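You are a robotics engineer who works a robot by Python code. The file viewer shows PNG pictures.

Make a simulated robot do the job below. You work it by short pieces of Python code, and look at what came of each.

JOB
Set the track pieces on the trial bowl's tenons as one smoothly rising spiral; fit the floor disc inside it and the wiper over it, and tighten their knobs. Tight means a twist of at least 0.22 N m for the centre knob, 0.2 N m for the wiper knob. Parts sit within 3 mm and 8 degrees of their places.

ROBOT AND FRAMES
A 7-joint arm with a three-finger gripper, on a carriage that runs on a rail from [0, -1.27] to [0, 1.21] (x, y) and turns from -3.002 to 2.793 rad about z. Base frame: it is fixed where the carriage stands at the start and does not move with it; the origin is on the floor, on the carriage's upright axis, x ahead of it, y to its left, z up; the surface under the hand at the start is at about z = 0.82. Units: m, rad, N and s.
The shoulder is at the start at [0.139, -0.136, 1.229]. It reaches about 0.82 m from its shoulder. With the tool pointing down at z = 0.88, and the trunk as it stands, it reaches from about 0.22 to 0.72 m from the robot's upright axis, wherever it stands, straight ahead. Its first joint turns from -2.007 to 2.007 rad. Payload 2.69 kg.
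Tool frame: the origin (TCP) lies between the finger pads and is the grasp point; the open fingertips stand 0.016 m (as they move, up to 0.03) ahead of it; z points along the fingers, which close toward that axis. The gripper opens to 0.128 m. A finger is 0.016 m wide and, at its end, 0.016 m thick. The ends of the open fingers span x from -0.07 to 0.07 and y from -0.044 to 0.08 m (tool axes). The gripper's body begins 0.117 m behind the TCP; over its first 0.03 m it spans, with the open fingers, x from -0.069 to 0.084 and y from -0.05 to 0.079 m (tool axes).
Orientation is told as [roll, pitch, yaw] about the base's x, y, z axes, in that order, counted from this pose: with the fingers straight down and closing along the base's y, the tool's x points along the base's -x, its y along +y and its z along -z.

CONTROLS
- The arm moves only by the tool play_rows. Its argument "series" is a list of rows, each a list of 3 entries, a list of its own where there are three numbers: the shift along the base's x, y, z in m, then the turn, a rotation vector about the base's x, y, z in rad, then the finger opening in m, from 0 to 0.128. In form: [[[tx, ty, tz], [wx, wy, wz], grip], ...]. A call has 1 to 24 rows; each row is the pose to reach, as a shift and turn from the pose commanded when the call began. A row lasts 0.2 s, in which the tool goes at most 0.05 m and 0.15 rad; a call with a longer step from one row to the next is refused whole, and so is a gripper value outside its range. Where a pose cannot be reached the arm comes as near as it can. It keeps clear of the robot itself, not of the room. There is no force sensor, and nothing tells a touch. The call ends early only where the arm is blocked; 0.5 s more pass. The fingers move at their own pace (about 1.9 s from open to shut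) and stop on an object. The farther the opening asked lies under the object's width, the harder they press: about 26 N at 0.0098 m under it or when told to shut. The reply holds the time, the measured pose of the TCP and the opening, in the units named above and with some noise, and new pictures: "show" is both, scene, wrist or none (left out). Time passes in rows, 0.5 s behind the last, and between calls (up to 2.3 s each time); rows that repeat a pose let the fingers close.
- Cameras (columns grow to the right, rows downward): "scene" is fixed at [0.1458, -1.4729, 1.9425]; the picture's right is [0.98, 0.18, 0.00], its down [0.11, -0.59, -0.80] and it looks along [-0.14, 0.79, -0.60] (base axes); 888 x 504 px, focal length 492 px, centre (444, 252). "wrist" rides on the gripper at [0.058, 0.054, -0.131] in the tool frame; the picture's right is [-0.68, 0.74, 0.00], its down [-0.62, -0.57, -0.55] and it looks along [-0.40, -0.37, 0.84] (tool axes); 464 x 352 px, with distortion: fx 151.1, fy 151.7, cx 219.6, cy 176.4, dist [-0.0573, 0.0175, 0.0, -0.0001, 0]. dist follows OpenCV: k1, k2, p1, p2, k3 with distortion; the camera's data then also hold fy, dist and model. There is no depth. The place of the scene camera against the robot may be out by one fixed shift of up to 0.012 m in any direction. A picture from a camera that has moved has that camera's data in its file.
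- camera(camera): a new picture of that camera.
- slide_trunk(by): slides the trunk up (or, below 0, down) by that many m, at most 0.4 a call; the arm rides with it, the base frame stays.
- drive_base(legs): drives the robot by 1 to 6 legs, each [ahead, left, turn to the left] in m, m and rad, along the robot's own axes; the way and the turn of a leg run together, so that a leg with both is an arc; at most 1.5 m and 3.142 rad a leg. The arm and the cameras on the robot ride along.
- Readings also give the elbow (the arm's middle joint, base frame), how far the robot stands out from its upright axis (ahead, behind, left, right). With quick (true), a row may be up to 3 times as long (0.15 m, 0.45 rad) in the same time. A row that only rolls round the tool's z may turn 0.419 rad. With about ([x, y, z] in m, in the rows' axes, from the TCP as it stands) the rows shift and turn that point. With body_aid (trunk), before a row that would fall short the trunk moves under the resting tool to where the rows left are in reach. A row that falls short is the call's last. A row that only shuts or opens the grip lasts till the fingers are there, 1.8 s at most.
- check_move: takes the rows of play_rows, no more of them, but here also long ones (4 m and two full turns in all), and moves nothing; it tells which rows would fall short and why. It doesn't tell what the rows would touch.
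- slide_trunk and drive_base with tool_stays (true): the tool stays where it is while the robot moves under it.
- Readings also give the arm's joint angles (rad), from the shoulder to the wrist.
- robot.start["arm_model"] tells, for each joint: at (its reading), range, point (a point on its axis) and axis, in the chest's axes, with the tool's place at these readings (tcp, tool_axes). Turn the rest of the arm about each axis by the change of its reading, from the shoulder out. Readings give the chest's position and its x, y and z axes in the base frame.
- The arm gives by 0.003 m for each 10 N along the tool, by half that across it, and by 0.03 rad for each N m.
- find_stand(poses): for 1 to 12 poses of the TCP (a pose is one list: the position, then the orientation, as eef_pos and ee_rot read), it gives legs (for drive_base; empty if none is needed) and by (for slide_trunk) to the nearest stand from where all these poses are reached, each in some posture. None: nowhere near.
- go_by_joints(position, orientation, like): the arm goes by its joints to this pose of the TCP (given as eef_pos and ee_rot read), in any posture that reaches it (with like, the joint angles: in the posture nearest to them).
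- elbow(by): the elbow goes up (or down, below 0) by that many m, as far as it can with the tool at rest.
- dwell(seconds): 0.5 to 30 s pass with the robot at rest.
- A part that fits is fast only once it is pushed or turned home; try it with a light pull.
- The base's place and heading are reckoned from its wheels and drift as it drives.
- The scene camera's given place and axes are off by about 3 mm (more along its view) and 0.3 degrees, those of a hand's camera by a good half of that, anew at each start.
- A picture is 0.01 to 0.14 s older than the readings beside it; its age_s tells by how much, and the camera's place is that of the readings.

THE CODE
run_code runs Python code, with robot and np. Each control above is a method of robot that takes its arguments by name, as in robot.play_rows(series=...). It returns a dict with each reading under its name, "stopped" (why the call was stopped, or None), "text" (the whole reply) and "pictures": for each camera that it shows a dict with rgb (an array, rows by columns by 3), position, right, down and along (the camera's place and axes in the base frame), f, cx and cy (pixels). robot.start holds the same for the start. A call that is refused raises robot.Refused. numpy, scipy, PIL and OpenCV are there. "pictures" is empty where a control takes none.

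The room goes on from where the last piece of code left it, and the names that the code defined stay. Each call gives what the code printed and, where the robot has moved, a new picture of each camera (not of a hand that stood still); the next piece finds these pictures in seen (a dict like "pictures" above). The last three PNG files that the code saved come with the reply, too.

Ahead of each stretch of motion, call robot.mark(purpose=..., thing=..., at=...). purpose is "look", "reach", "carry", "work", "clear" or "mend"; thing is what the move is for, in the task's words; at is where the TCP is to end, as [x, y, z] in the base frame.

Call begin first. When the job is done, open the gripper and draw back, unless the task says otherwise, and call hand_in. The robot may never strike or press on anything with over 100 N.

Request:
begin()

```text
The code runs in /workdir/runs/start0.
time_s: 0.0
eef_pos: [0.4165, -0.3643, 1.1866]
ee_rot: [0.0, 0.0, -0.001]
opening: 0.128
joint angles: [1.047, -0.358, 0.333, 1.567, -0.424, 1.471, -1.114]
elbow: [0.2367, -0.2155, 1.5094]
trunk travel left (down, up): [-0.866, 0.124]
robot x, y, heading: [0.0013, -0.0029, 0.001]
stands out: [0.496, 0.218, 1.42, 1.48]
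chest position: [-0.001, -0.0007, 1.2504]
chest axes: [[1.0, 0.0, 0.0], [0.0, 1.0, 0.0], [0.0, 0.0, 1.0]]
at 0 s; pictures: scene, wrist
```

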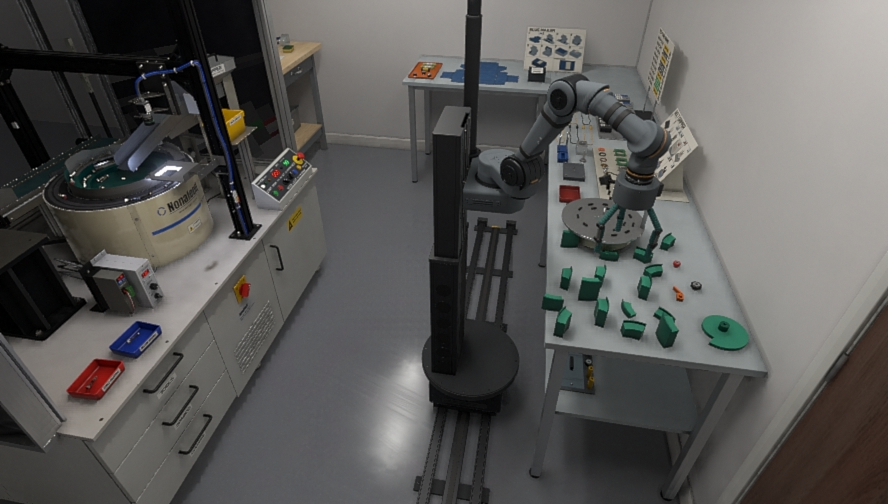

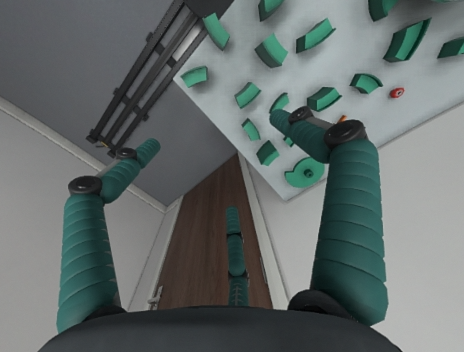

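```python
import cv2, json, os
from PIL import Image
print(robot.start.keys())
for k,v in robot.start.items():
    if k not in('pictures',): print(k, v)
for c,p in robot.start['pictures'].items():
    print(c,{k:v for k,v in p.items() if k!='rgb'})
def up(rgb,box,s,name):
    x0,y0,x1,y1=box
    im=cv2.resize(rgb[y0:y1,x0:x1],None,fx=s,fy=s,interpolation=cv2.INTER_CUBIC)
    Image.fromarray(im).save(name)
sc=robot.start['pictures']['scene']
up(sc['rgb'],(530,180,780,380),5,'a.png')
up(sc['rgb'],(520,20,720,220),5,'b.png')
up(robot.start['pictures']['wrist']['rgb'],(160,0,464,210),4,'c.png')
```

```text
dict_keys(['stopped', 'text', 'time_s', 'eef_pos', 'ee_rot', 'opening', 'joint angles', 'elbow', 'trunk travel left (down, up)', 'robot x, y, heading', 'stands out', 'chest position', 'chest axes', 'pictures', 'arm_model'])
stopped None
text time_s: 0.0
eef_pos: [0.4165, -0.3643, 1.1866]
ee_rot: [0.0, 0.0, -0.001]
opening: 0.128
joint angles: [1.047, -0.358, 0.333, 1.567, -0.424, 1.471, -1.114]
elbow: [0.2367, -0.2155, 1.5094]
trunk travel left (down, up): [-0.866, 0.124]
robot x, y, heading: [0.0013, -0.0029, 0.001]
stands out: [0.496, 0.218, 1.42, 1.48]
chest position: [-0.001, -0.0007, 1.2504]
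chest axes: [[1.0, 0.0, 0.0], [0.0, 1.0, 0.0], [0.0, 0.0, 1.0]]
time_s 0.0
eef_pos [0.4165, -0.3643, 1.1866]
ee_rot [0.0, 0.0, -0.001]
opening 0.128
joint angles [1.047, -0.358, 0.333, 1.567, -0.424, 1.471, -1.114]
elbow [0.2367, -0.2155, 1.5094]
trunk travel left (down, up) [-0.866, 0.124]
robot x, y, heading [0.0013, -0.0029, 0.001]
stands out [0.496, 0.218, 1.42, 1.48]
chest position [-0.001, -0.0007, 1.2504]
chest axes [[1.0, 0.0, 0.0], [0.0, 1.0, 0.0], [0.0, 0.0, 1.0]]
arm_model {'at': [1.04702, -0.35779, 0.33406, 1.56783, -0.42481, 1.47079, -1.11422], 'range': [[-1.95477, 1.95477], [-2.35619, 2.35619], [-0.31416, 2.70526], [0.03491, 2.56563], [-2.86234, 2.86234], [-2.86234, 2.86234], [-3.00197, 3.00197]], 'point': [[0.06, 0.0, -0.1], [0.1385, -0.136, -0.02], [0.1385, -0.136, 0.0], [0.2368, -0.2169, 0.2598], [0.3, -0.269, 0.2688], [0.4157, -0.3644, 0.2173], [0.4157, -0.3644, 0.1473]], 'axis': [[0.0, 0.0, -1.0], [0.0, 0.0, -1.0], [0.636, 0.7717, 0.0], [0.636, 0.7717, 0.0], [0.7298, -0.6015, -0.325], [0.7773, 0.3818, -0.5001], [0.0001, 0.0, -1.0]], 'slides': [False, False, False, False, False, False, False], 'tcp': [0.4157, -0.3644, -0.0627], 'tool_axes': [[-1.0, 0.0, -0.0001], [0.0, 1.0, 0.0], [0.0001, 0.0, -1.0]]}
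scene {'position': array([ 0.1458, -1.4729,  1.9425]), 'right': array([0.984 , 0.1784, 0.    ]), 'down': array([ 0.1071, -0.5905, -0.7999]), 'along': array([-0.1427,  0.7871, -0.6001]), 'f': 491.5, 'cx': 444.0, 'cy': 252.0, 'age_s': 0.051}
wrist {'position': array([ 0.3573, -0.3092,  1.3165]), 'right': array([ 6.761e-01,  7.369e-01, -2.000e-04]), 'down': array([ 0.6164, -0.5653,  0.548 ]), 'along': array([ 0.4037, -0.3707, -0.8365]), 'f': 151.1, 'cx': 219.6, 'cy': 176.4, 'fy': 151.7, 'dist': array([-0.0573,  0.0175,  0.    , -0.0001,  0.    ]), 'model': 'radial', 'age_s': 0.044}
at 0 s; pictures: a.png, b.png, c.png
```

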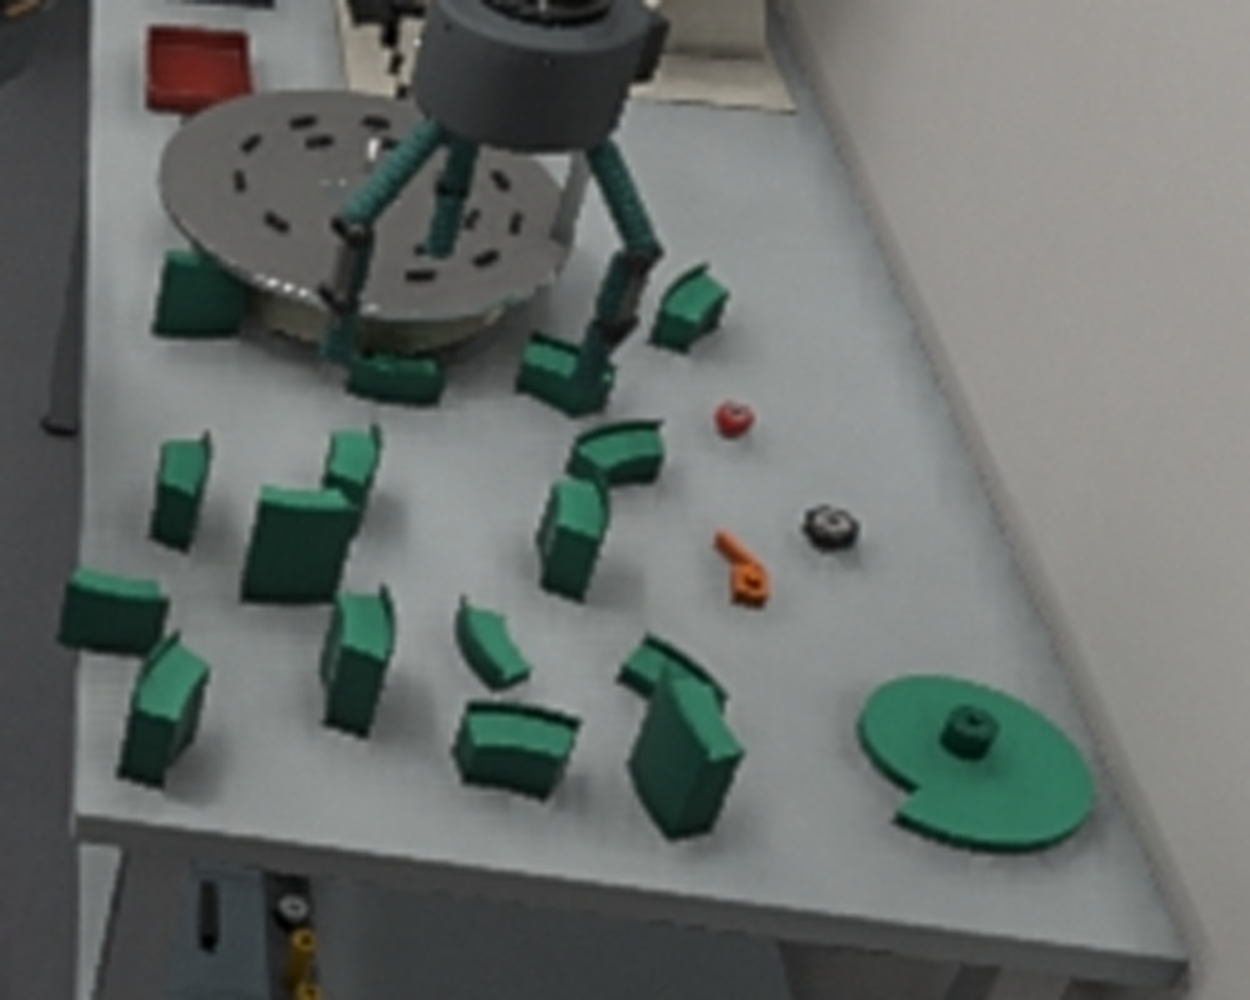

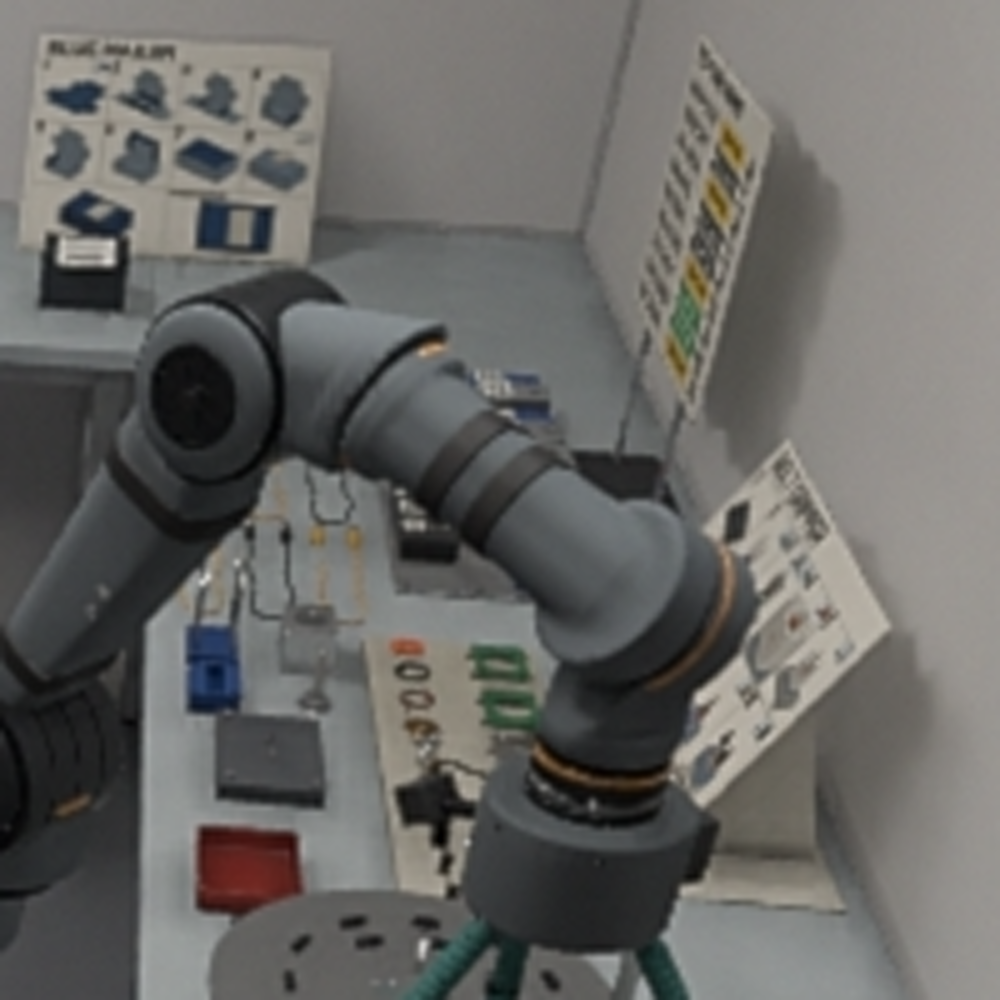

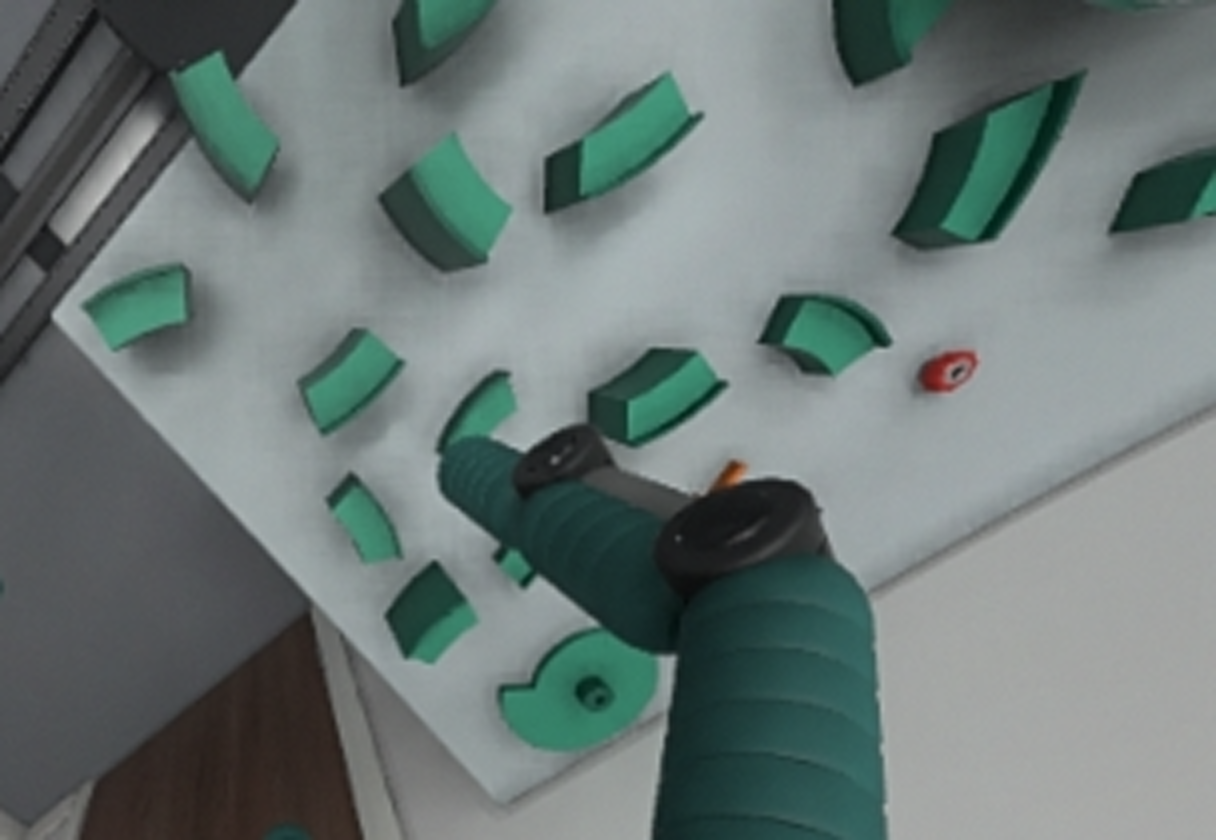

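```python
import time
def avg(cam,n=8):
    ims=[];p=None
    for i in range(n):
        r=robot.camera(camera=cam); p=r['pictures'][cam]; ims.append(p['rgb'].astype(np.float32))
    q=dict(p); q['f32']=np.mean(ims,0); q['rgb']=np.clip(q['f32']+.5,0,255).astype(np.uint8); q['std']=np.std(ims,0).mean()
    q['reply']={k:v for k,v in r.items() if k not in('pictures','text')}
    return q
S0=avg('scene',12); W0=avg('wrist',12)
print(S0['std'],W0['std'],S0['reply'],W0['reply'])
print({k:v for k,v in W0.items() if k not in('rgb','f32')})
def up(rgb,box,s,name,gain=1.0):
    x0,y0,x1,y1=box
    im=cv2.resize(np.asarray(rgb[y0:y1,x0:x1],np.float32),None,fx=s,fy=s,interpolation=cv2.INTER_CUBIC)
    Image.fromarray(np.clip(im*gain,0,255).astype(np.uint8)).save(name)
up(S0['f32'],(550,185,690,270),10,'a.png',1.4)
up(S0['f32'],(535,255,695,355),9,'b.png',1.4)
up(S0['f32'],(650,250,770,360),10,'c.png',1.4)
```

```text
0.715805 5.074855 {'stopped': None, 'taken': ''} {'stopped': None, 'taken': ''}
{'position': array([ 0.3573, -0.3092,  1.3165]), 'right': array([ 6.761e-01,  7.369e-01, -2.000e-04]), 'down': array([ 0.6164, -0.5653,  0.548 ]), 'along': array([ 0.4037, -0.3707, -0.8365]), 'f': 151.1, 'cx': 219.6, 'cy': 176.4, 'fy': 151.7, 'dist': array([-0.0573,  0.0175,  0.    , -0.0001,  0.    ]), 'model': 'radial', 'age_s': 0.044, 'std': np.float32(5.074855), 'reply': {'stopped': None, 'taken': ''}}
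at 0 s; pictures: a.png, b.png, c.png
```

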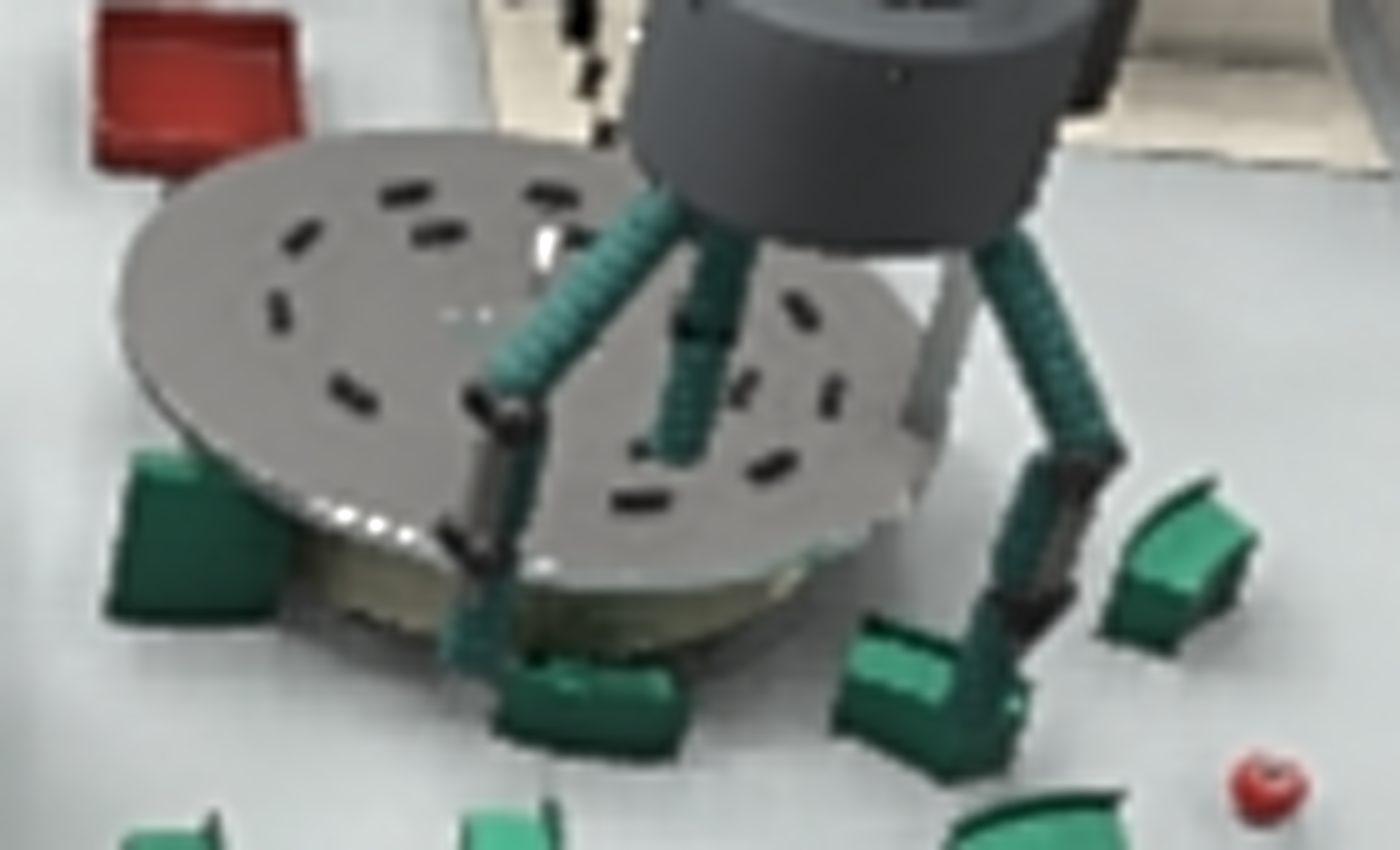

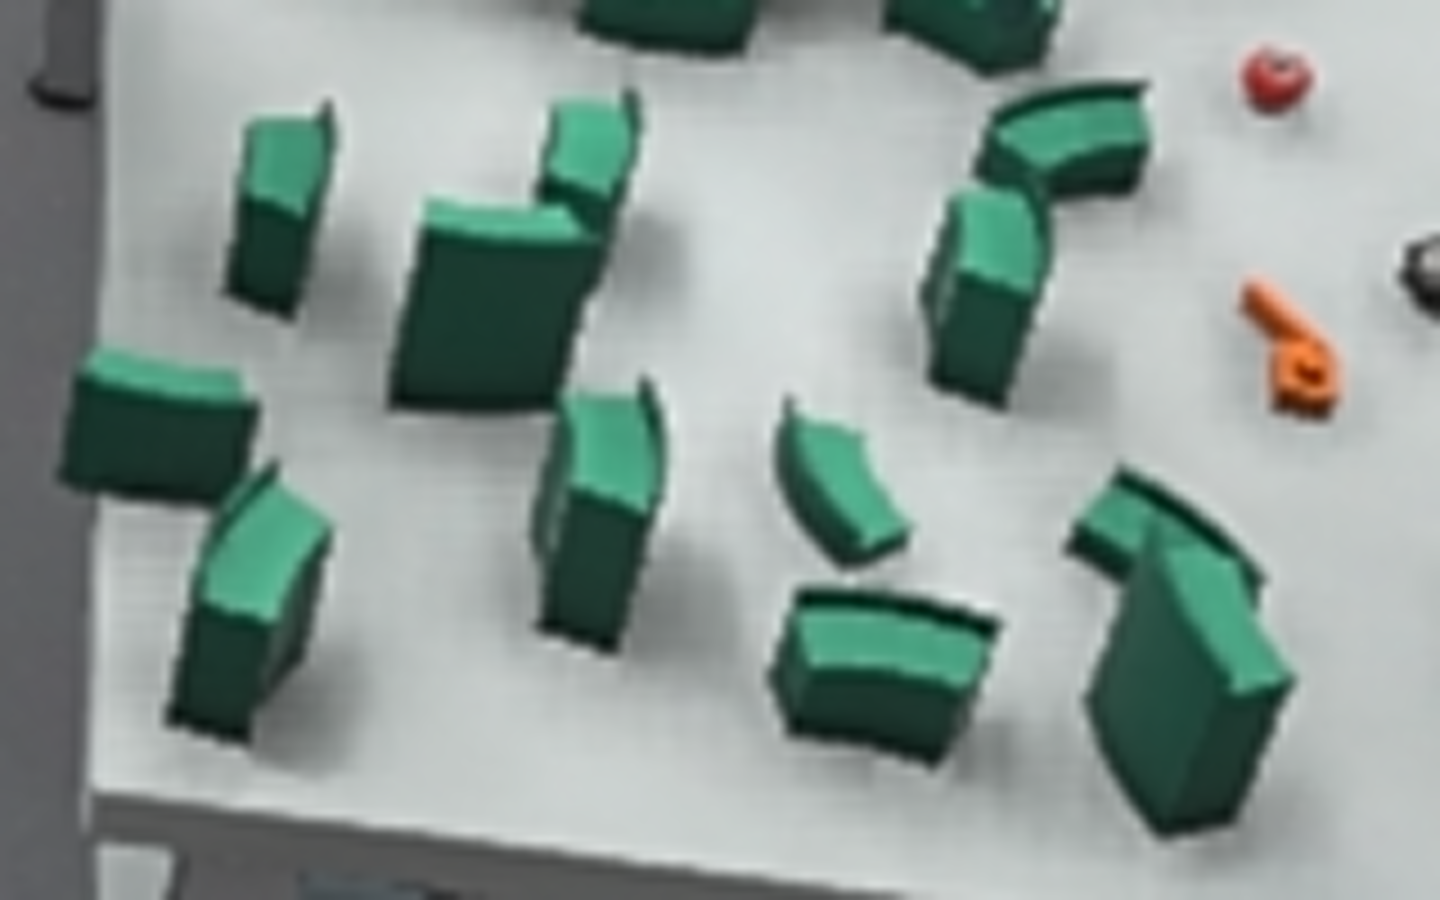

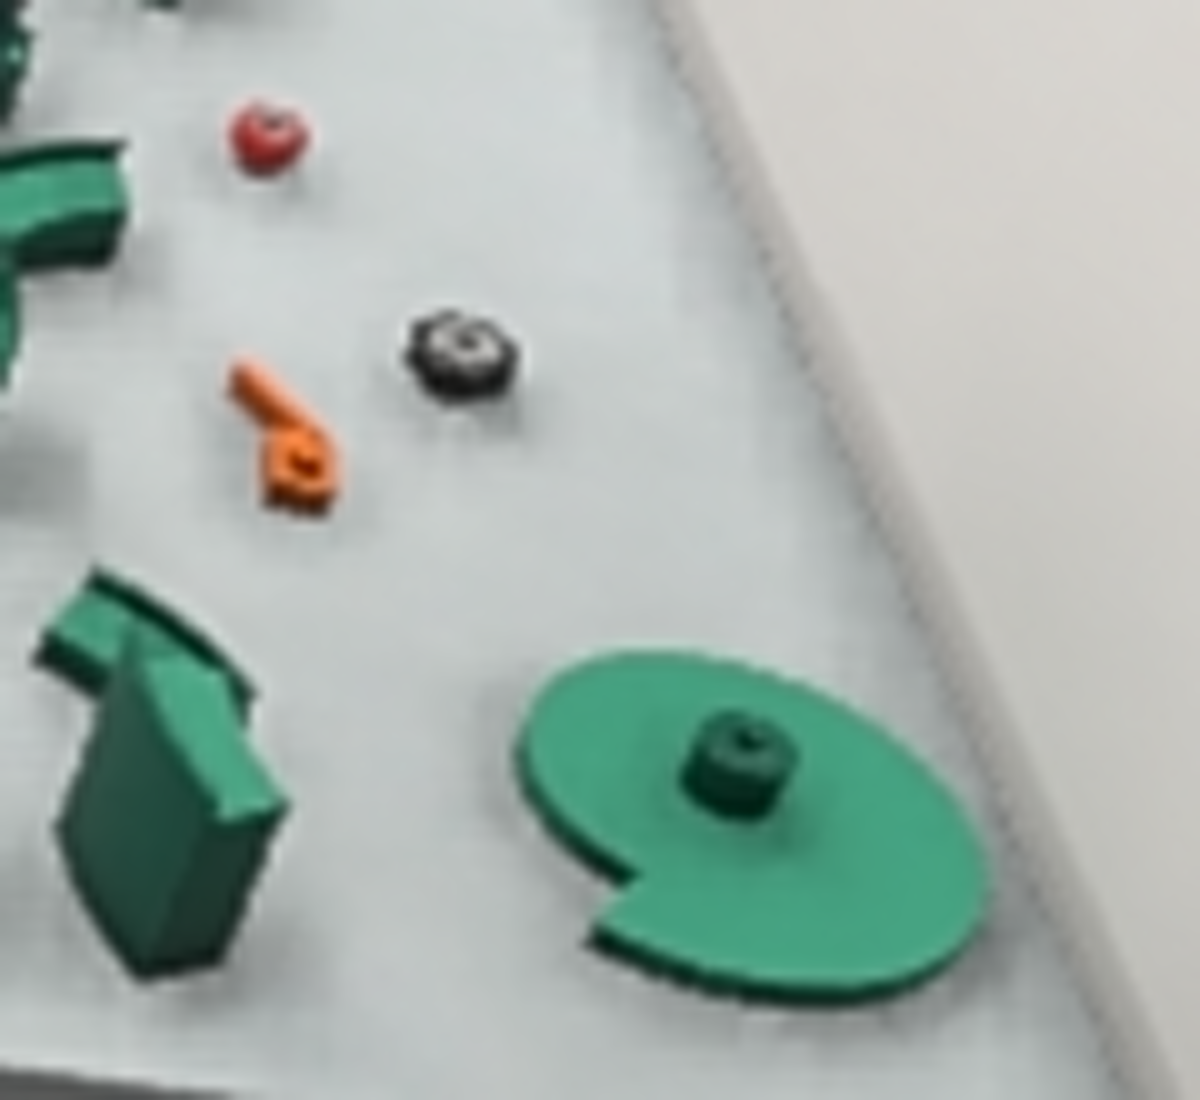

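```python
def proj(p,X):
    X=np.asarray(X,float); d=X-p['position']
    z=d@p['along']; x=d@p['right']/z; y=d@p['down']/z
    if 'dist' in p:
        k1,k2,p1,p2,k3=p['dist']; r2=x*x+y*y; s=1+k1*r2+k2*r2*r2+k3*r2**3
        x,y=x*s+2*p1*x*y+p2*(r2+2*x*x), y*s+p1*(r2+2*y*y)+2*p2*x*y
    return np.stack([p['cx']+p['f']*x,p['cy']+p.get('fy',p['f'])*y],-1)
def ray(p,uv):
    uv=np.asarray(uv,float)
    xd=(uv[...,0]-p['cx'])/p['f']; yd=(uv[...,1]-p['cy'])/p.get('fy',p['f'])
    x,y=xd.copy(),yd.copy()
    if 'dist' in p:
        k1,k2,p1,p2,k3=p['dist']
        for i in range(30):
            r2=x*x+y*y; s=1+k1*r2+k2*r2*r2+k3*r2**3
            x=(xd-(2*p1*x*y+p2*(r2+2*x*x)))/s; y=(yd-(p1*(r2+2*y*y)+2*p2*x*y))/s
    return x[...,None]*p['right']+y[...,None]*p['down']+p['along']
def onz(p,uv,z):
    d=ray(p,uv); t=(z-p['position'][2])/d[...,2]
    return p['position']+d*t[...,None]
def tri(obs):
    A=np.zeros((3,3));b=np.zeros(3)
    for p,uv in obs:
        d=ray(p,uv); d/=np.linalg.norm(d); M=np.eye(3)-np.outer(d,d); A+=M;b+=M@p['position']
    X=np.linalg.solve(A,b)
    return X,[np.round(proj(p,X)-uv,2) for p,uv in obs]
np.set_printoptions(precision=4,suppress=True,linewidth=160)
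def ortho(p,z,xr,yr,res=0.001):
    # top view: up=+x, left=+y
    xs=np.arange(xr[1],xr[0],-res); ys=np.arange(yr[1],yr[0],-res)
    X=np.stack(np.broadcast_arrays(xs[:,None],ys[None,:],z),-1)
    uv=proj(p,X).astype(np.float32)
    src=p.get('f32',p['rgb']).astype(np.float32)
    im=cv2.remap(src,uv[...,0],uv[...,1],cv2.INTER_CUBIC)
    im[((X-p['position'])@p['along'])<0.01]=0
    return im
def grid(im,xr,yr,res,step=0.1):
    im=np.ascontiguousarray(np.clip(im,0,255).astype(np.uint8))
    for x in np.arange(np.ceil(xr[0]/step)*step,xr[1],step):
        r=int(round((xr[1]-x)/res)); cv2.line(im,(0,r),(12,r),(255,255,0),1); cv2.putText(im,'%.2f'%x,(14,r+4),0,0.45,(255,255,0),1)
        for y in np.arange(np.ceil(yr[0]/step)*step,yr[1],step):
            c=int(round((yr[1]-y)/res)); cv2.drawMarker(im,(c,r),(255,255,0),cv2.MARKER_CROSS,6,1)
    for y in np.arange(np.ceil(yr[0]/step)*step,yr[1],step):
        c=int(round((yr[1]-y)/res)); cv2.putText(im,'%.2f'%y,(c-16,14),0,0.45,(255,255,0),1)
    return im
xr=(0.2,1.0);yr=(-0.7,0.35)
Image.fromarray(grid(ortho(S0,0.82,xr,yr,0.0008)*1.3,xr,yr,0.0008)).save('a.png')
Image.fromarray(grid(ortho(W0,0.82,xr,yr,0.0008)*1.3,xr,yr,0.0008)).save('b.png')
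up(W0['f32'],(0,0,464,352),3,'c.png',1.3)
print([robot.camera(camera='wrist')['pictures']['wrist']['rgb'].mean().round(1) for i in range(8)])
```

```text
[np.float64(104.5), np.float64(99.3), np.float64(107.6), np.float64(95.7), np.float64(111.4), np.float64(99.5), np.float64(101.8), np.float64(96.3)]
at 0 s; pictures: a.png, b.png, c.png
```

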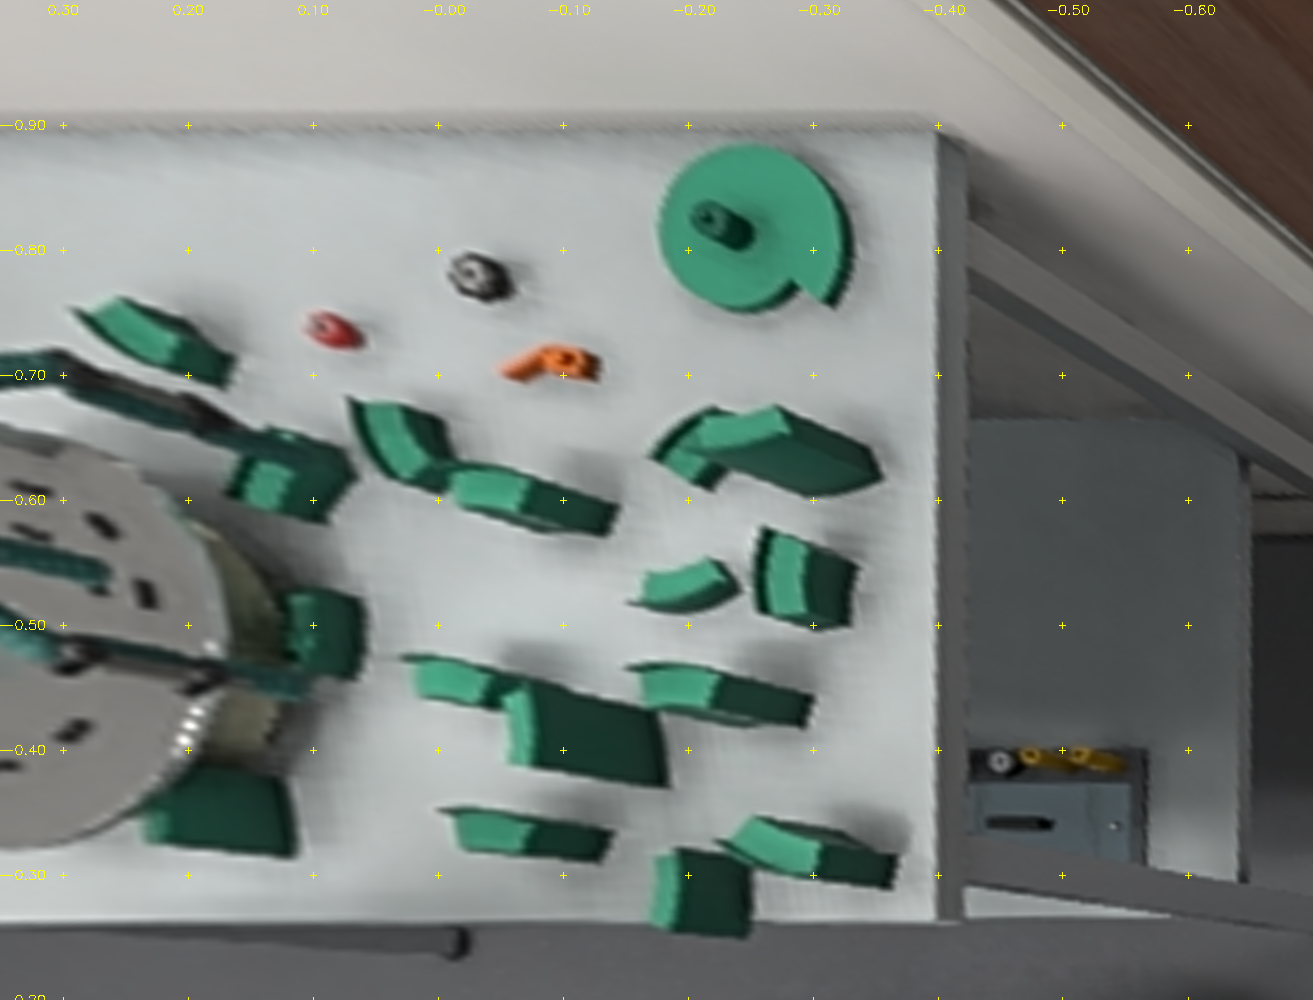

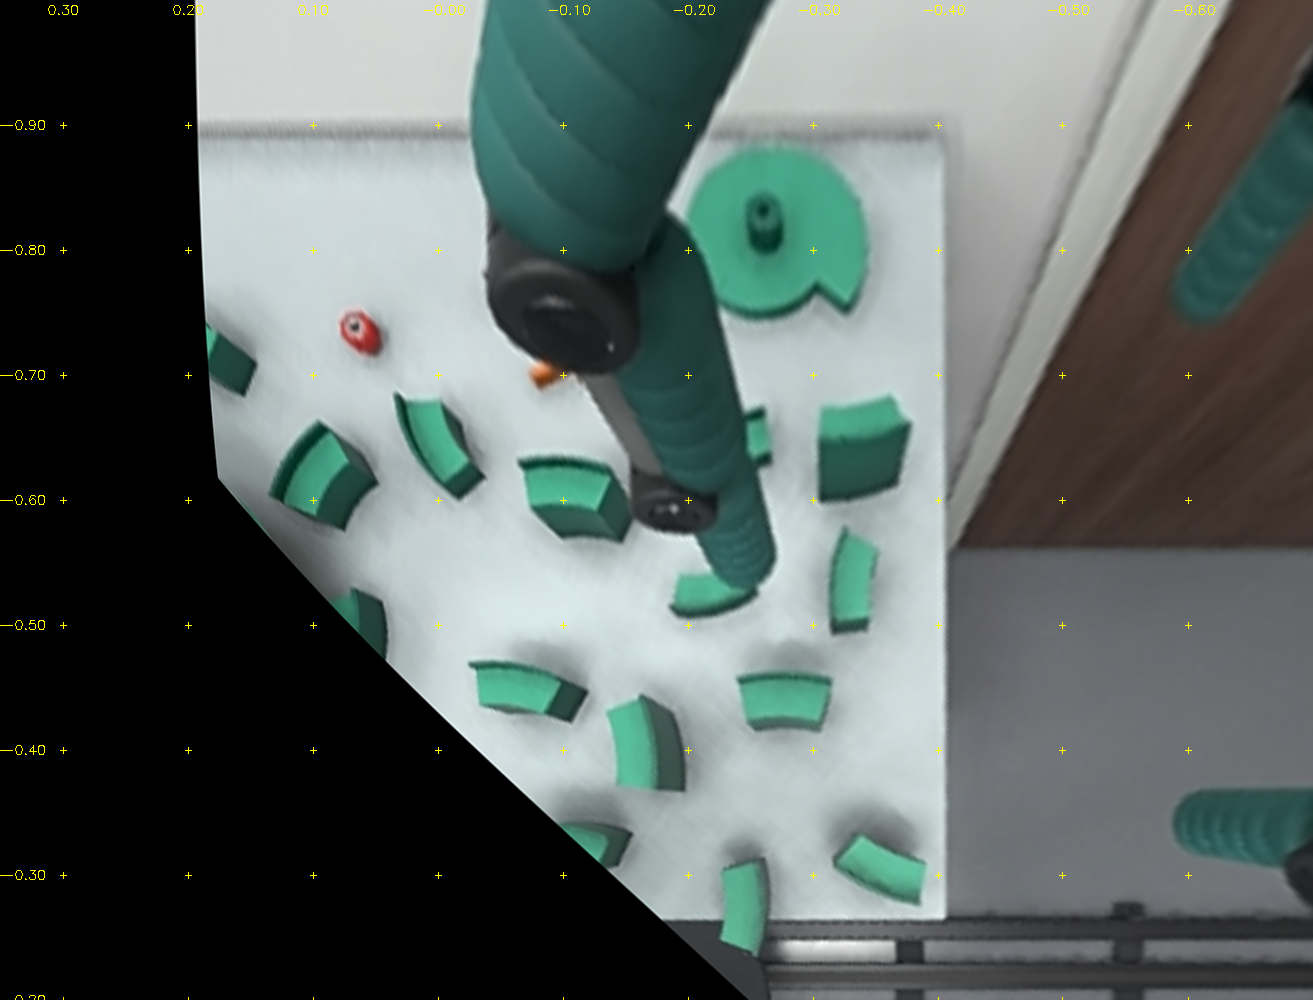

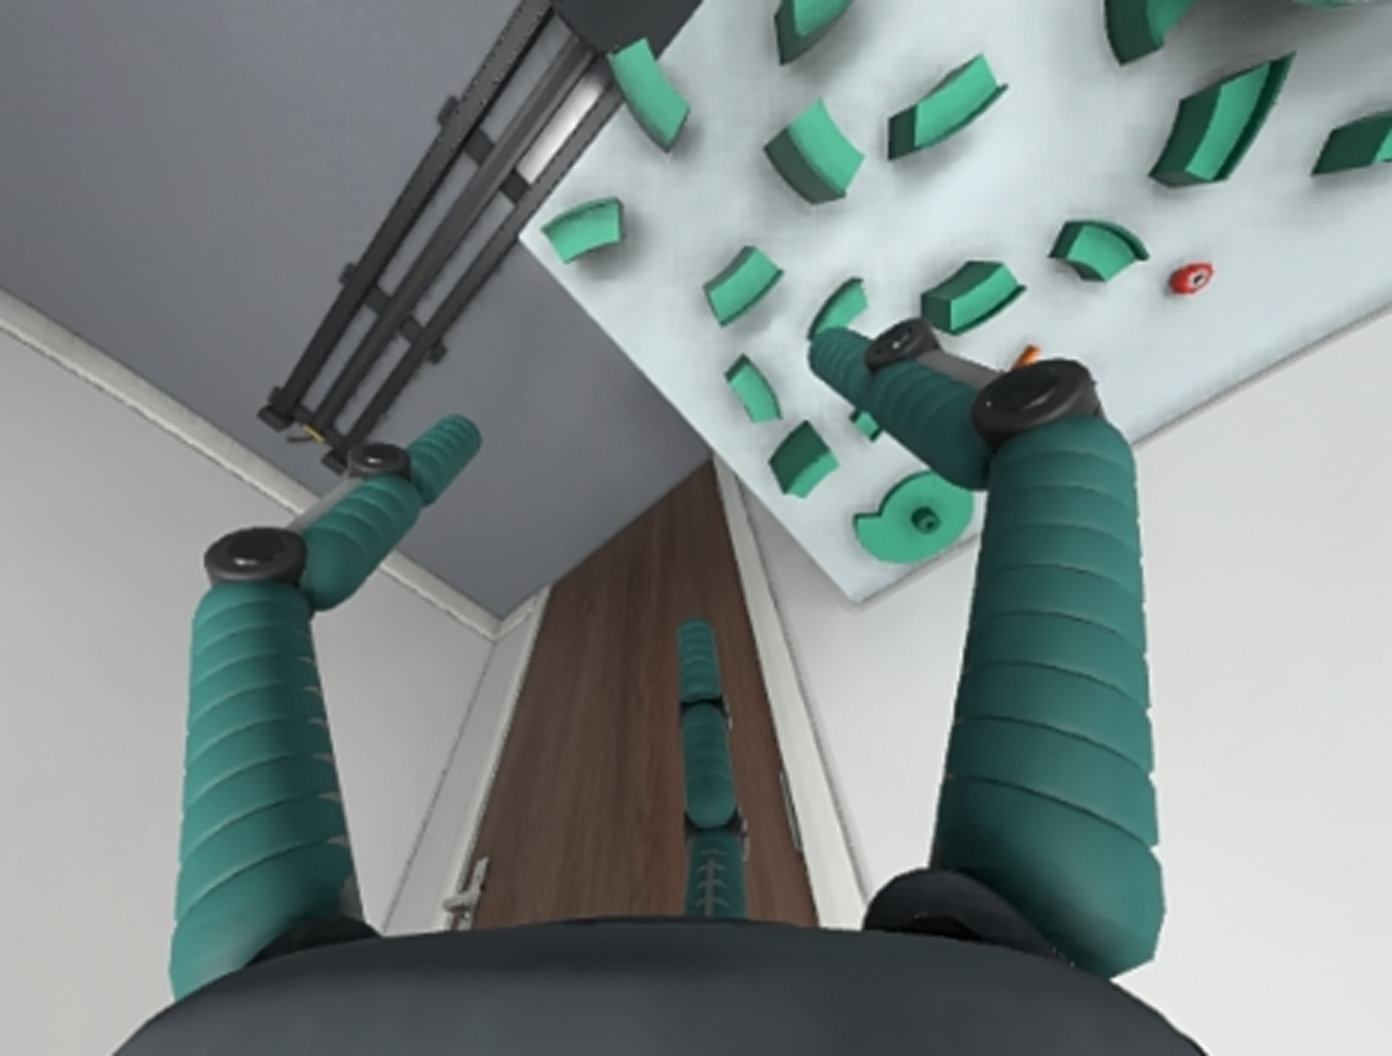

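```python
from scipy.optimize import least_squares
from scipy.spatial.transform import Rotation as Rot
from scipy import ndimage as ndi
print(os.cpu_count())
g=S0['f32'].mean(2)
T0={0:(440,235),3:(745,385),6:(355,395),7:(278,310),8:(302,238),9:(408,195),10:(552,195),12:(800,310),13:(833,395),14:(772,467),15:(640,500)}
Tuv={}
for k,(a,b) in T0.items():
    u,v=550+(a+.5)/10-.5,185+(b+.5)/10-.5
    yy,xx=np.mgrid[int(v)-4:int(v)+6,int(u)-5:int(u)+7]
    w=np.clip(np.median(g[yy,xx])-8-g[yy,xx],0,None)*(((xx-u)/3.6)**2+((yy-v)/2.8)**2<1)
    Tuv[k]=np.array([(w*xx).sum(),(w*yy).sum()])/w.sum()
ks=np.array(sorted(Tuv))
for z in (0.87,0.885):
    P=np.array([onz(S0,Tuv[k],z) for k in ks])
    def spiral(q,ks):
        cx,cy,a0,rm,b,L=q
        s=(ks+.5)*L; ph=(-rm+np.sqrt(rm*rm+2*b*s))/b; r=rm+b*ph
        return np.stack([cx+r*np.cos(a0-ph),cy+r*np.sin(a0-ph)],-1)
    o=least_squares(lambda q:(spiral(q,ks)-P[:,:2]).ravel(),[0.475,0.257,2.4,0.065,0.005,0.065])
    print(z,o.x,o.x[4]*2*np.pi); print((o.fun*1000).round(1))
    d=P[:,:2]-o.x[:2]; print(np.hypot(*d.T),np.degrees(np.arctan2(d[:,1],d[:,0])).round(1))
xr=(0.28,0.68);yr=(0.05,0.45)
Image.fromarray(grid(ortho(S0,0.87,xr,yr,0.0004)*1.4,xr,yr,0.0004,0.05)).save('a.png')
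xr=(0.7,0.92);yr=(-0.37,-0.15)
Image.fromarray(np.hstack([grid(ortho(p,0.83,xr,yr,0.0003)*1.3,xr,yr,0.0003,0.02) for p in (S0,W0)])).save('b.png')
```

```text
2
0.87 [0.4747 0.2752 2.4434 0.0703 0.0052 0.0622] 0.0324534097696431
[ 0.1 -1.4  3.  -0.8 -1.1  0.8 -0.9  0.  -0.  -0.3 -0.2 -0.7  0.5  0.6  0.1 -0.4 -0.7  0.7 -0.5  0.9 -0.2  0.6]
[0.0738 0.0817 0.0952 0.0979 0.1021 0.1056 0.1075 0.114  0.1176 0.1204 0.1227] [ 114.7  -21.1 -138.7 -176.1  148.1  113.6   80.6   16.4  -14.9  -45.   -74.4]
0.885 [0.4701 0.2507 2.4434 0.0693 0.0051 0.0614] 0.03199951582628724
[ 0.1 -1.3  2.9 -0.8 -1.1  0.8 -0.9  0.  -0.  -0.3 -0.2 -0.6  0.5  0.6  0.1 -0.4 -0.7  0.7 -0.5  0.9 -0.2  0.6]
[0.0728 0.0806 0.0939 0.0966 0.1007 0.1041 0.1059 0.1124 0.1159 0.1188 0.121 ] [ 114.7  -21.1 -138.7 -176.1  148.1  113.6   80.6   16.4  -14.9  -45.   -74.4]
at 0 s; pictures: a.png, b.png
```

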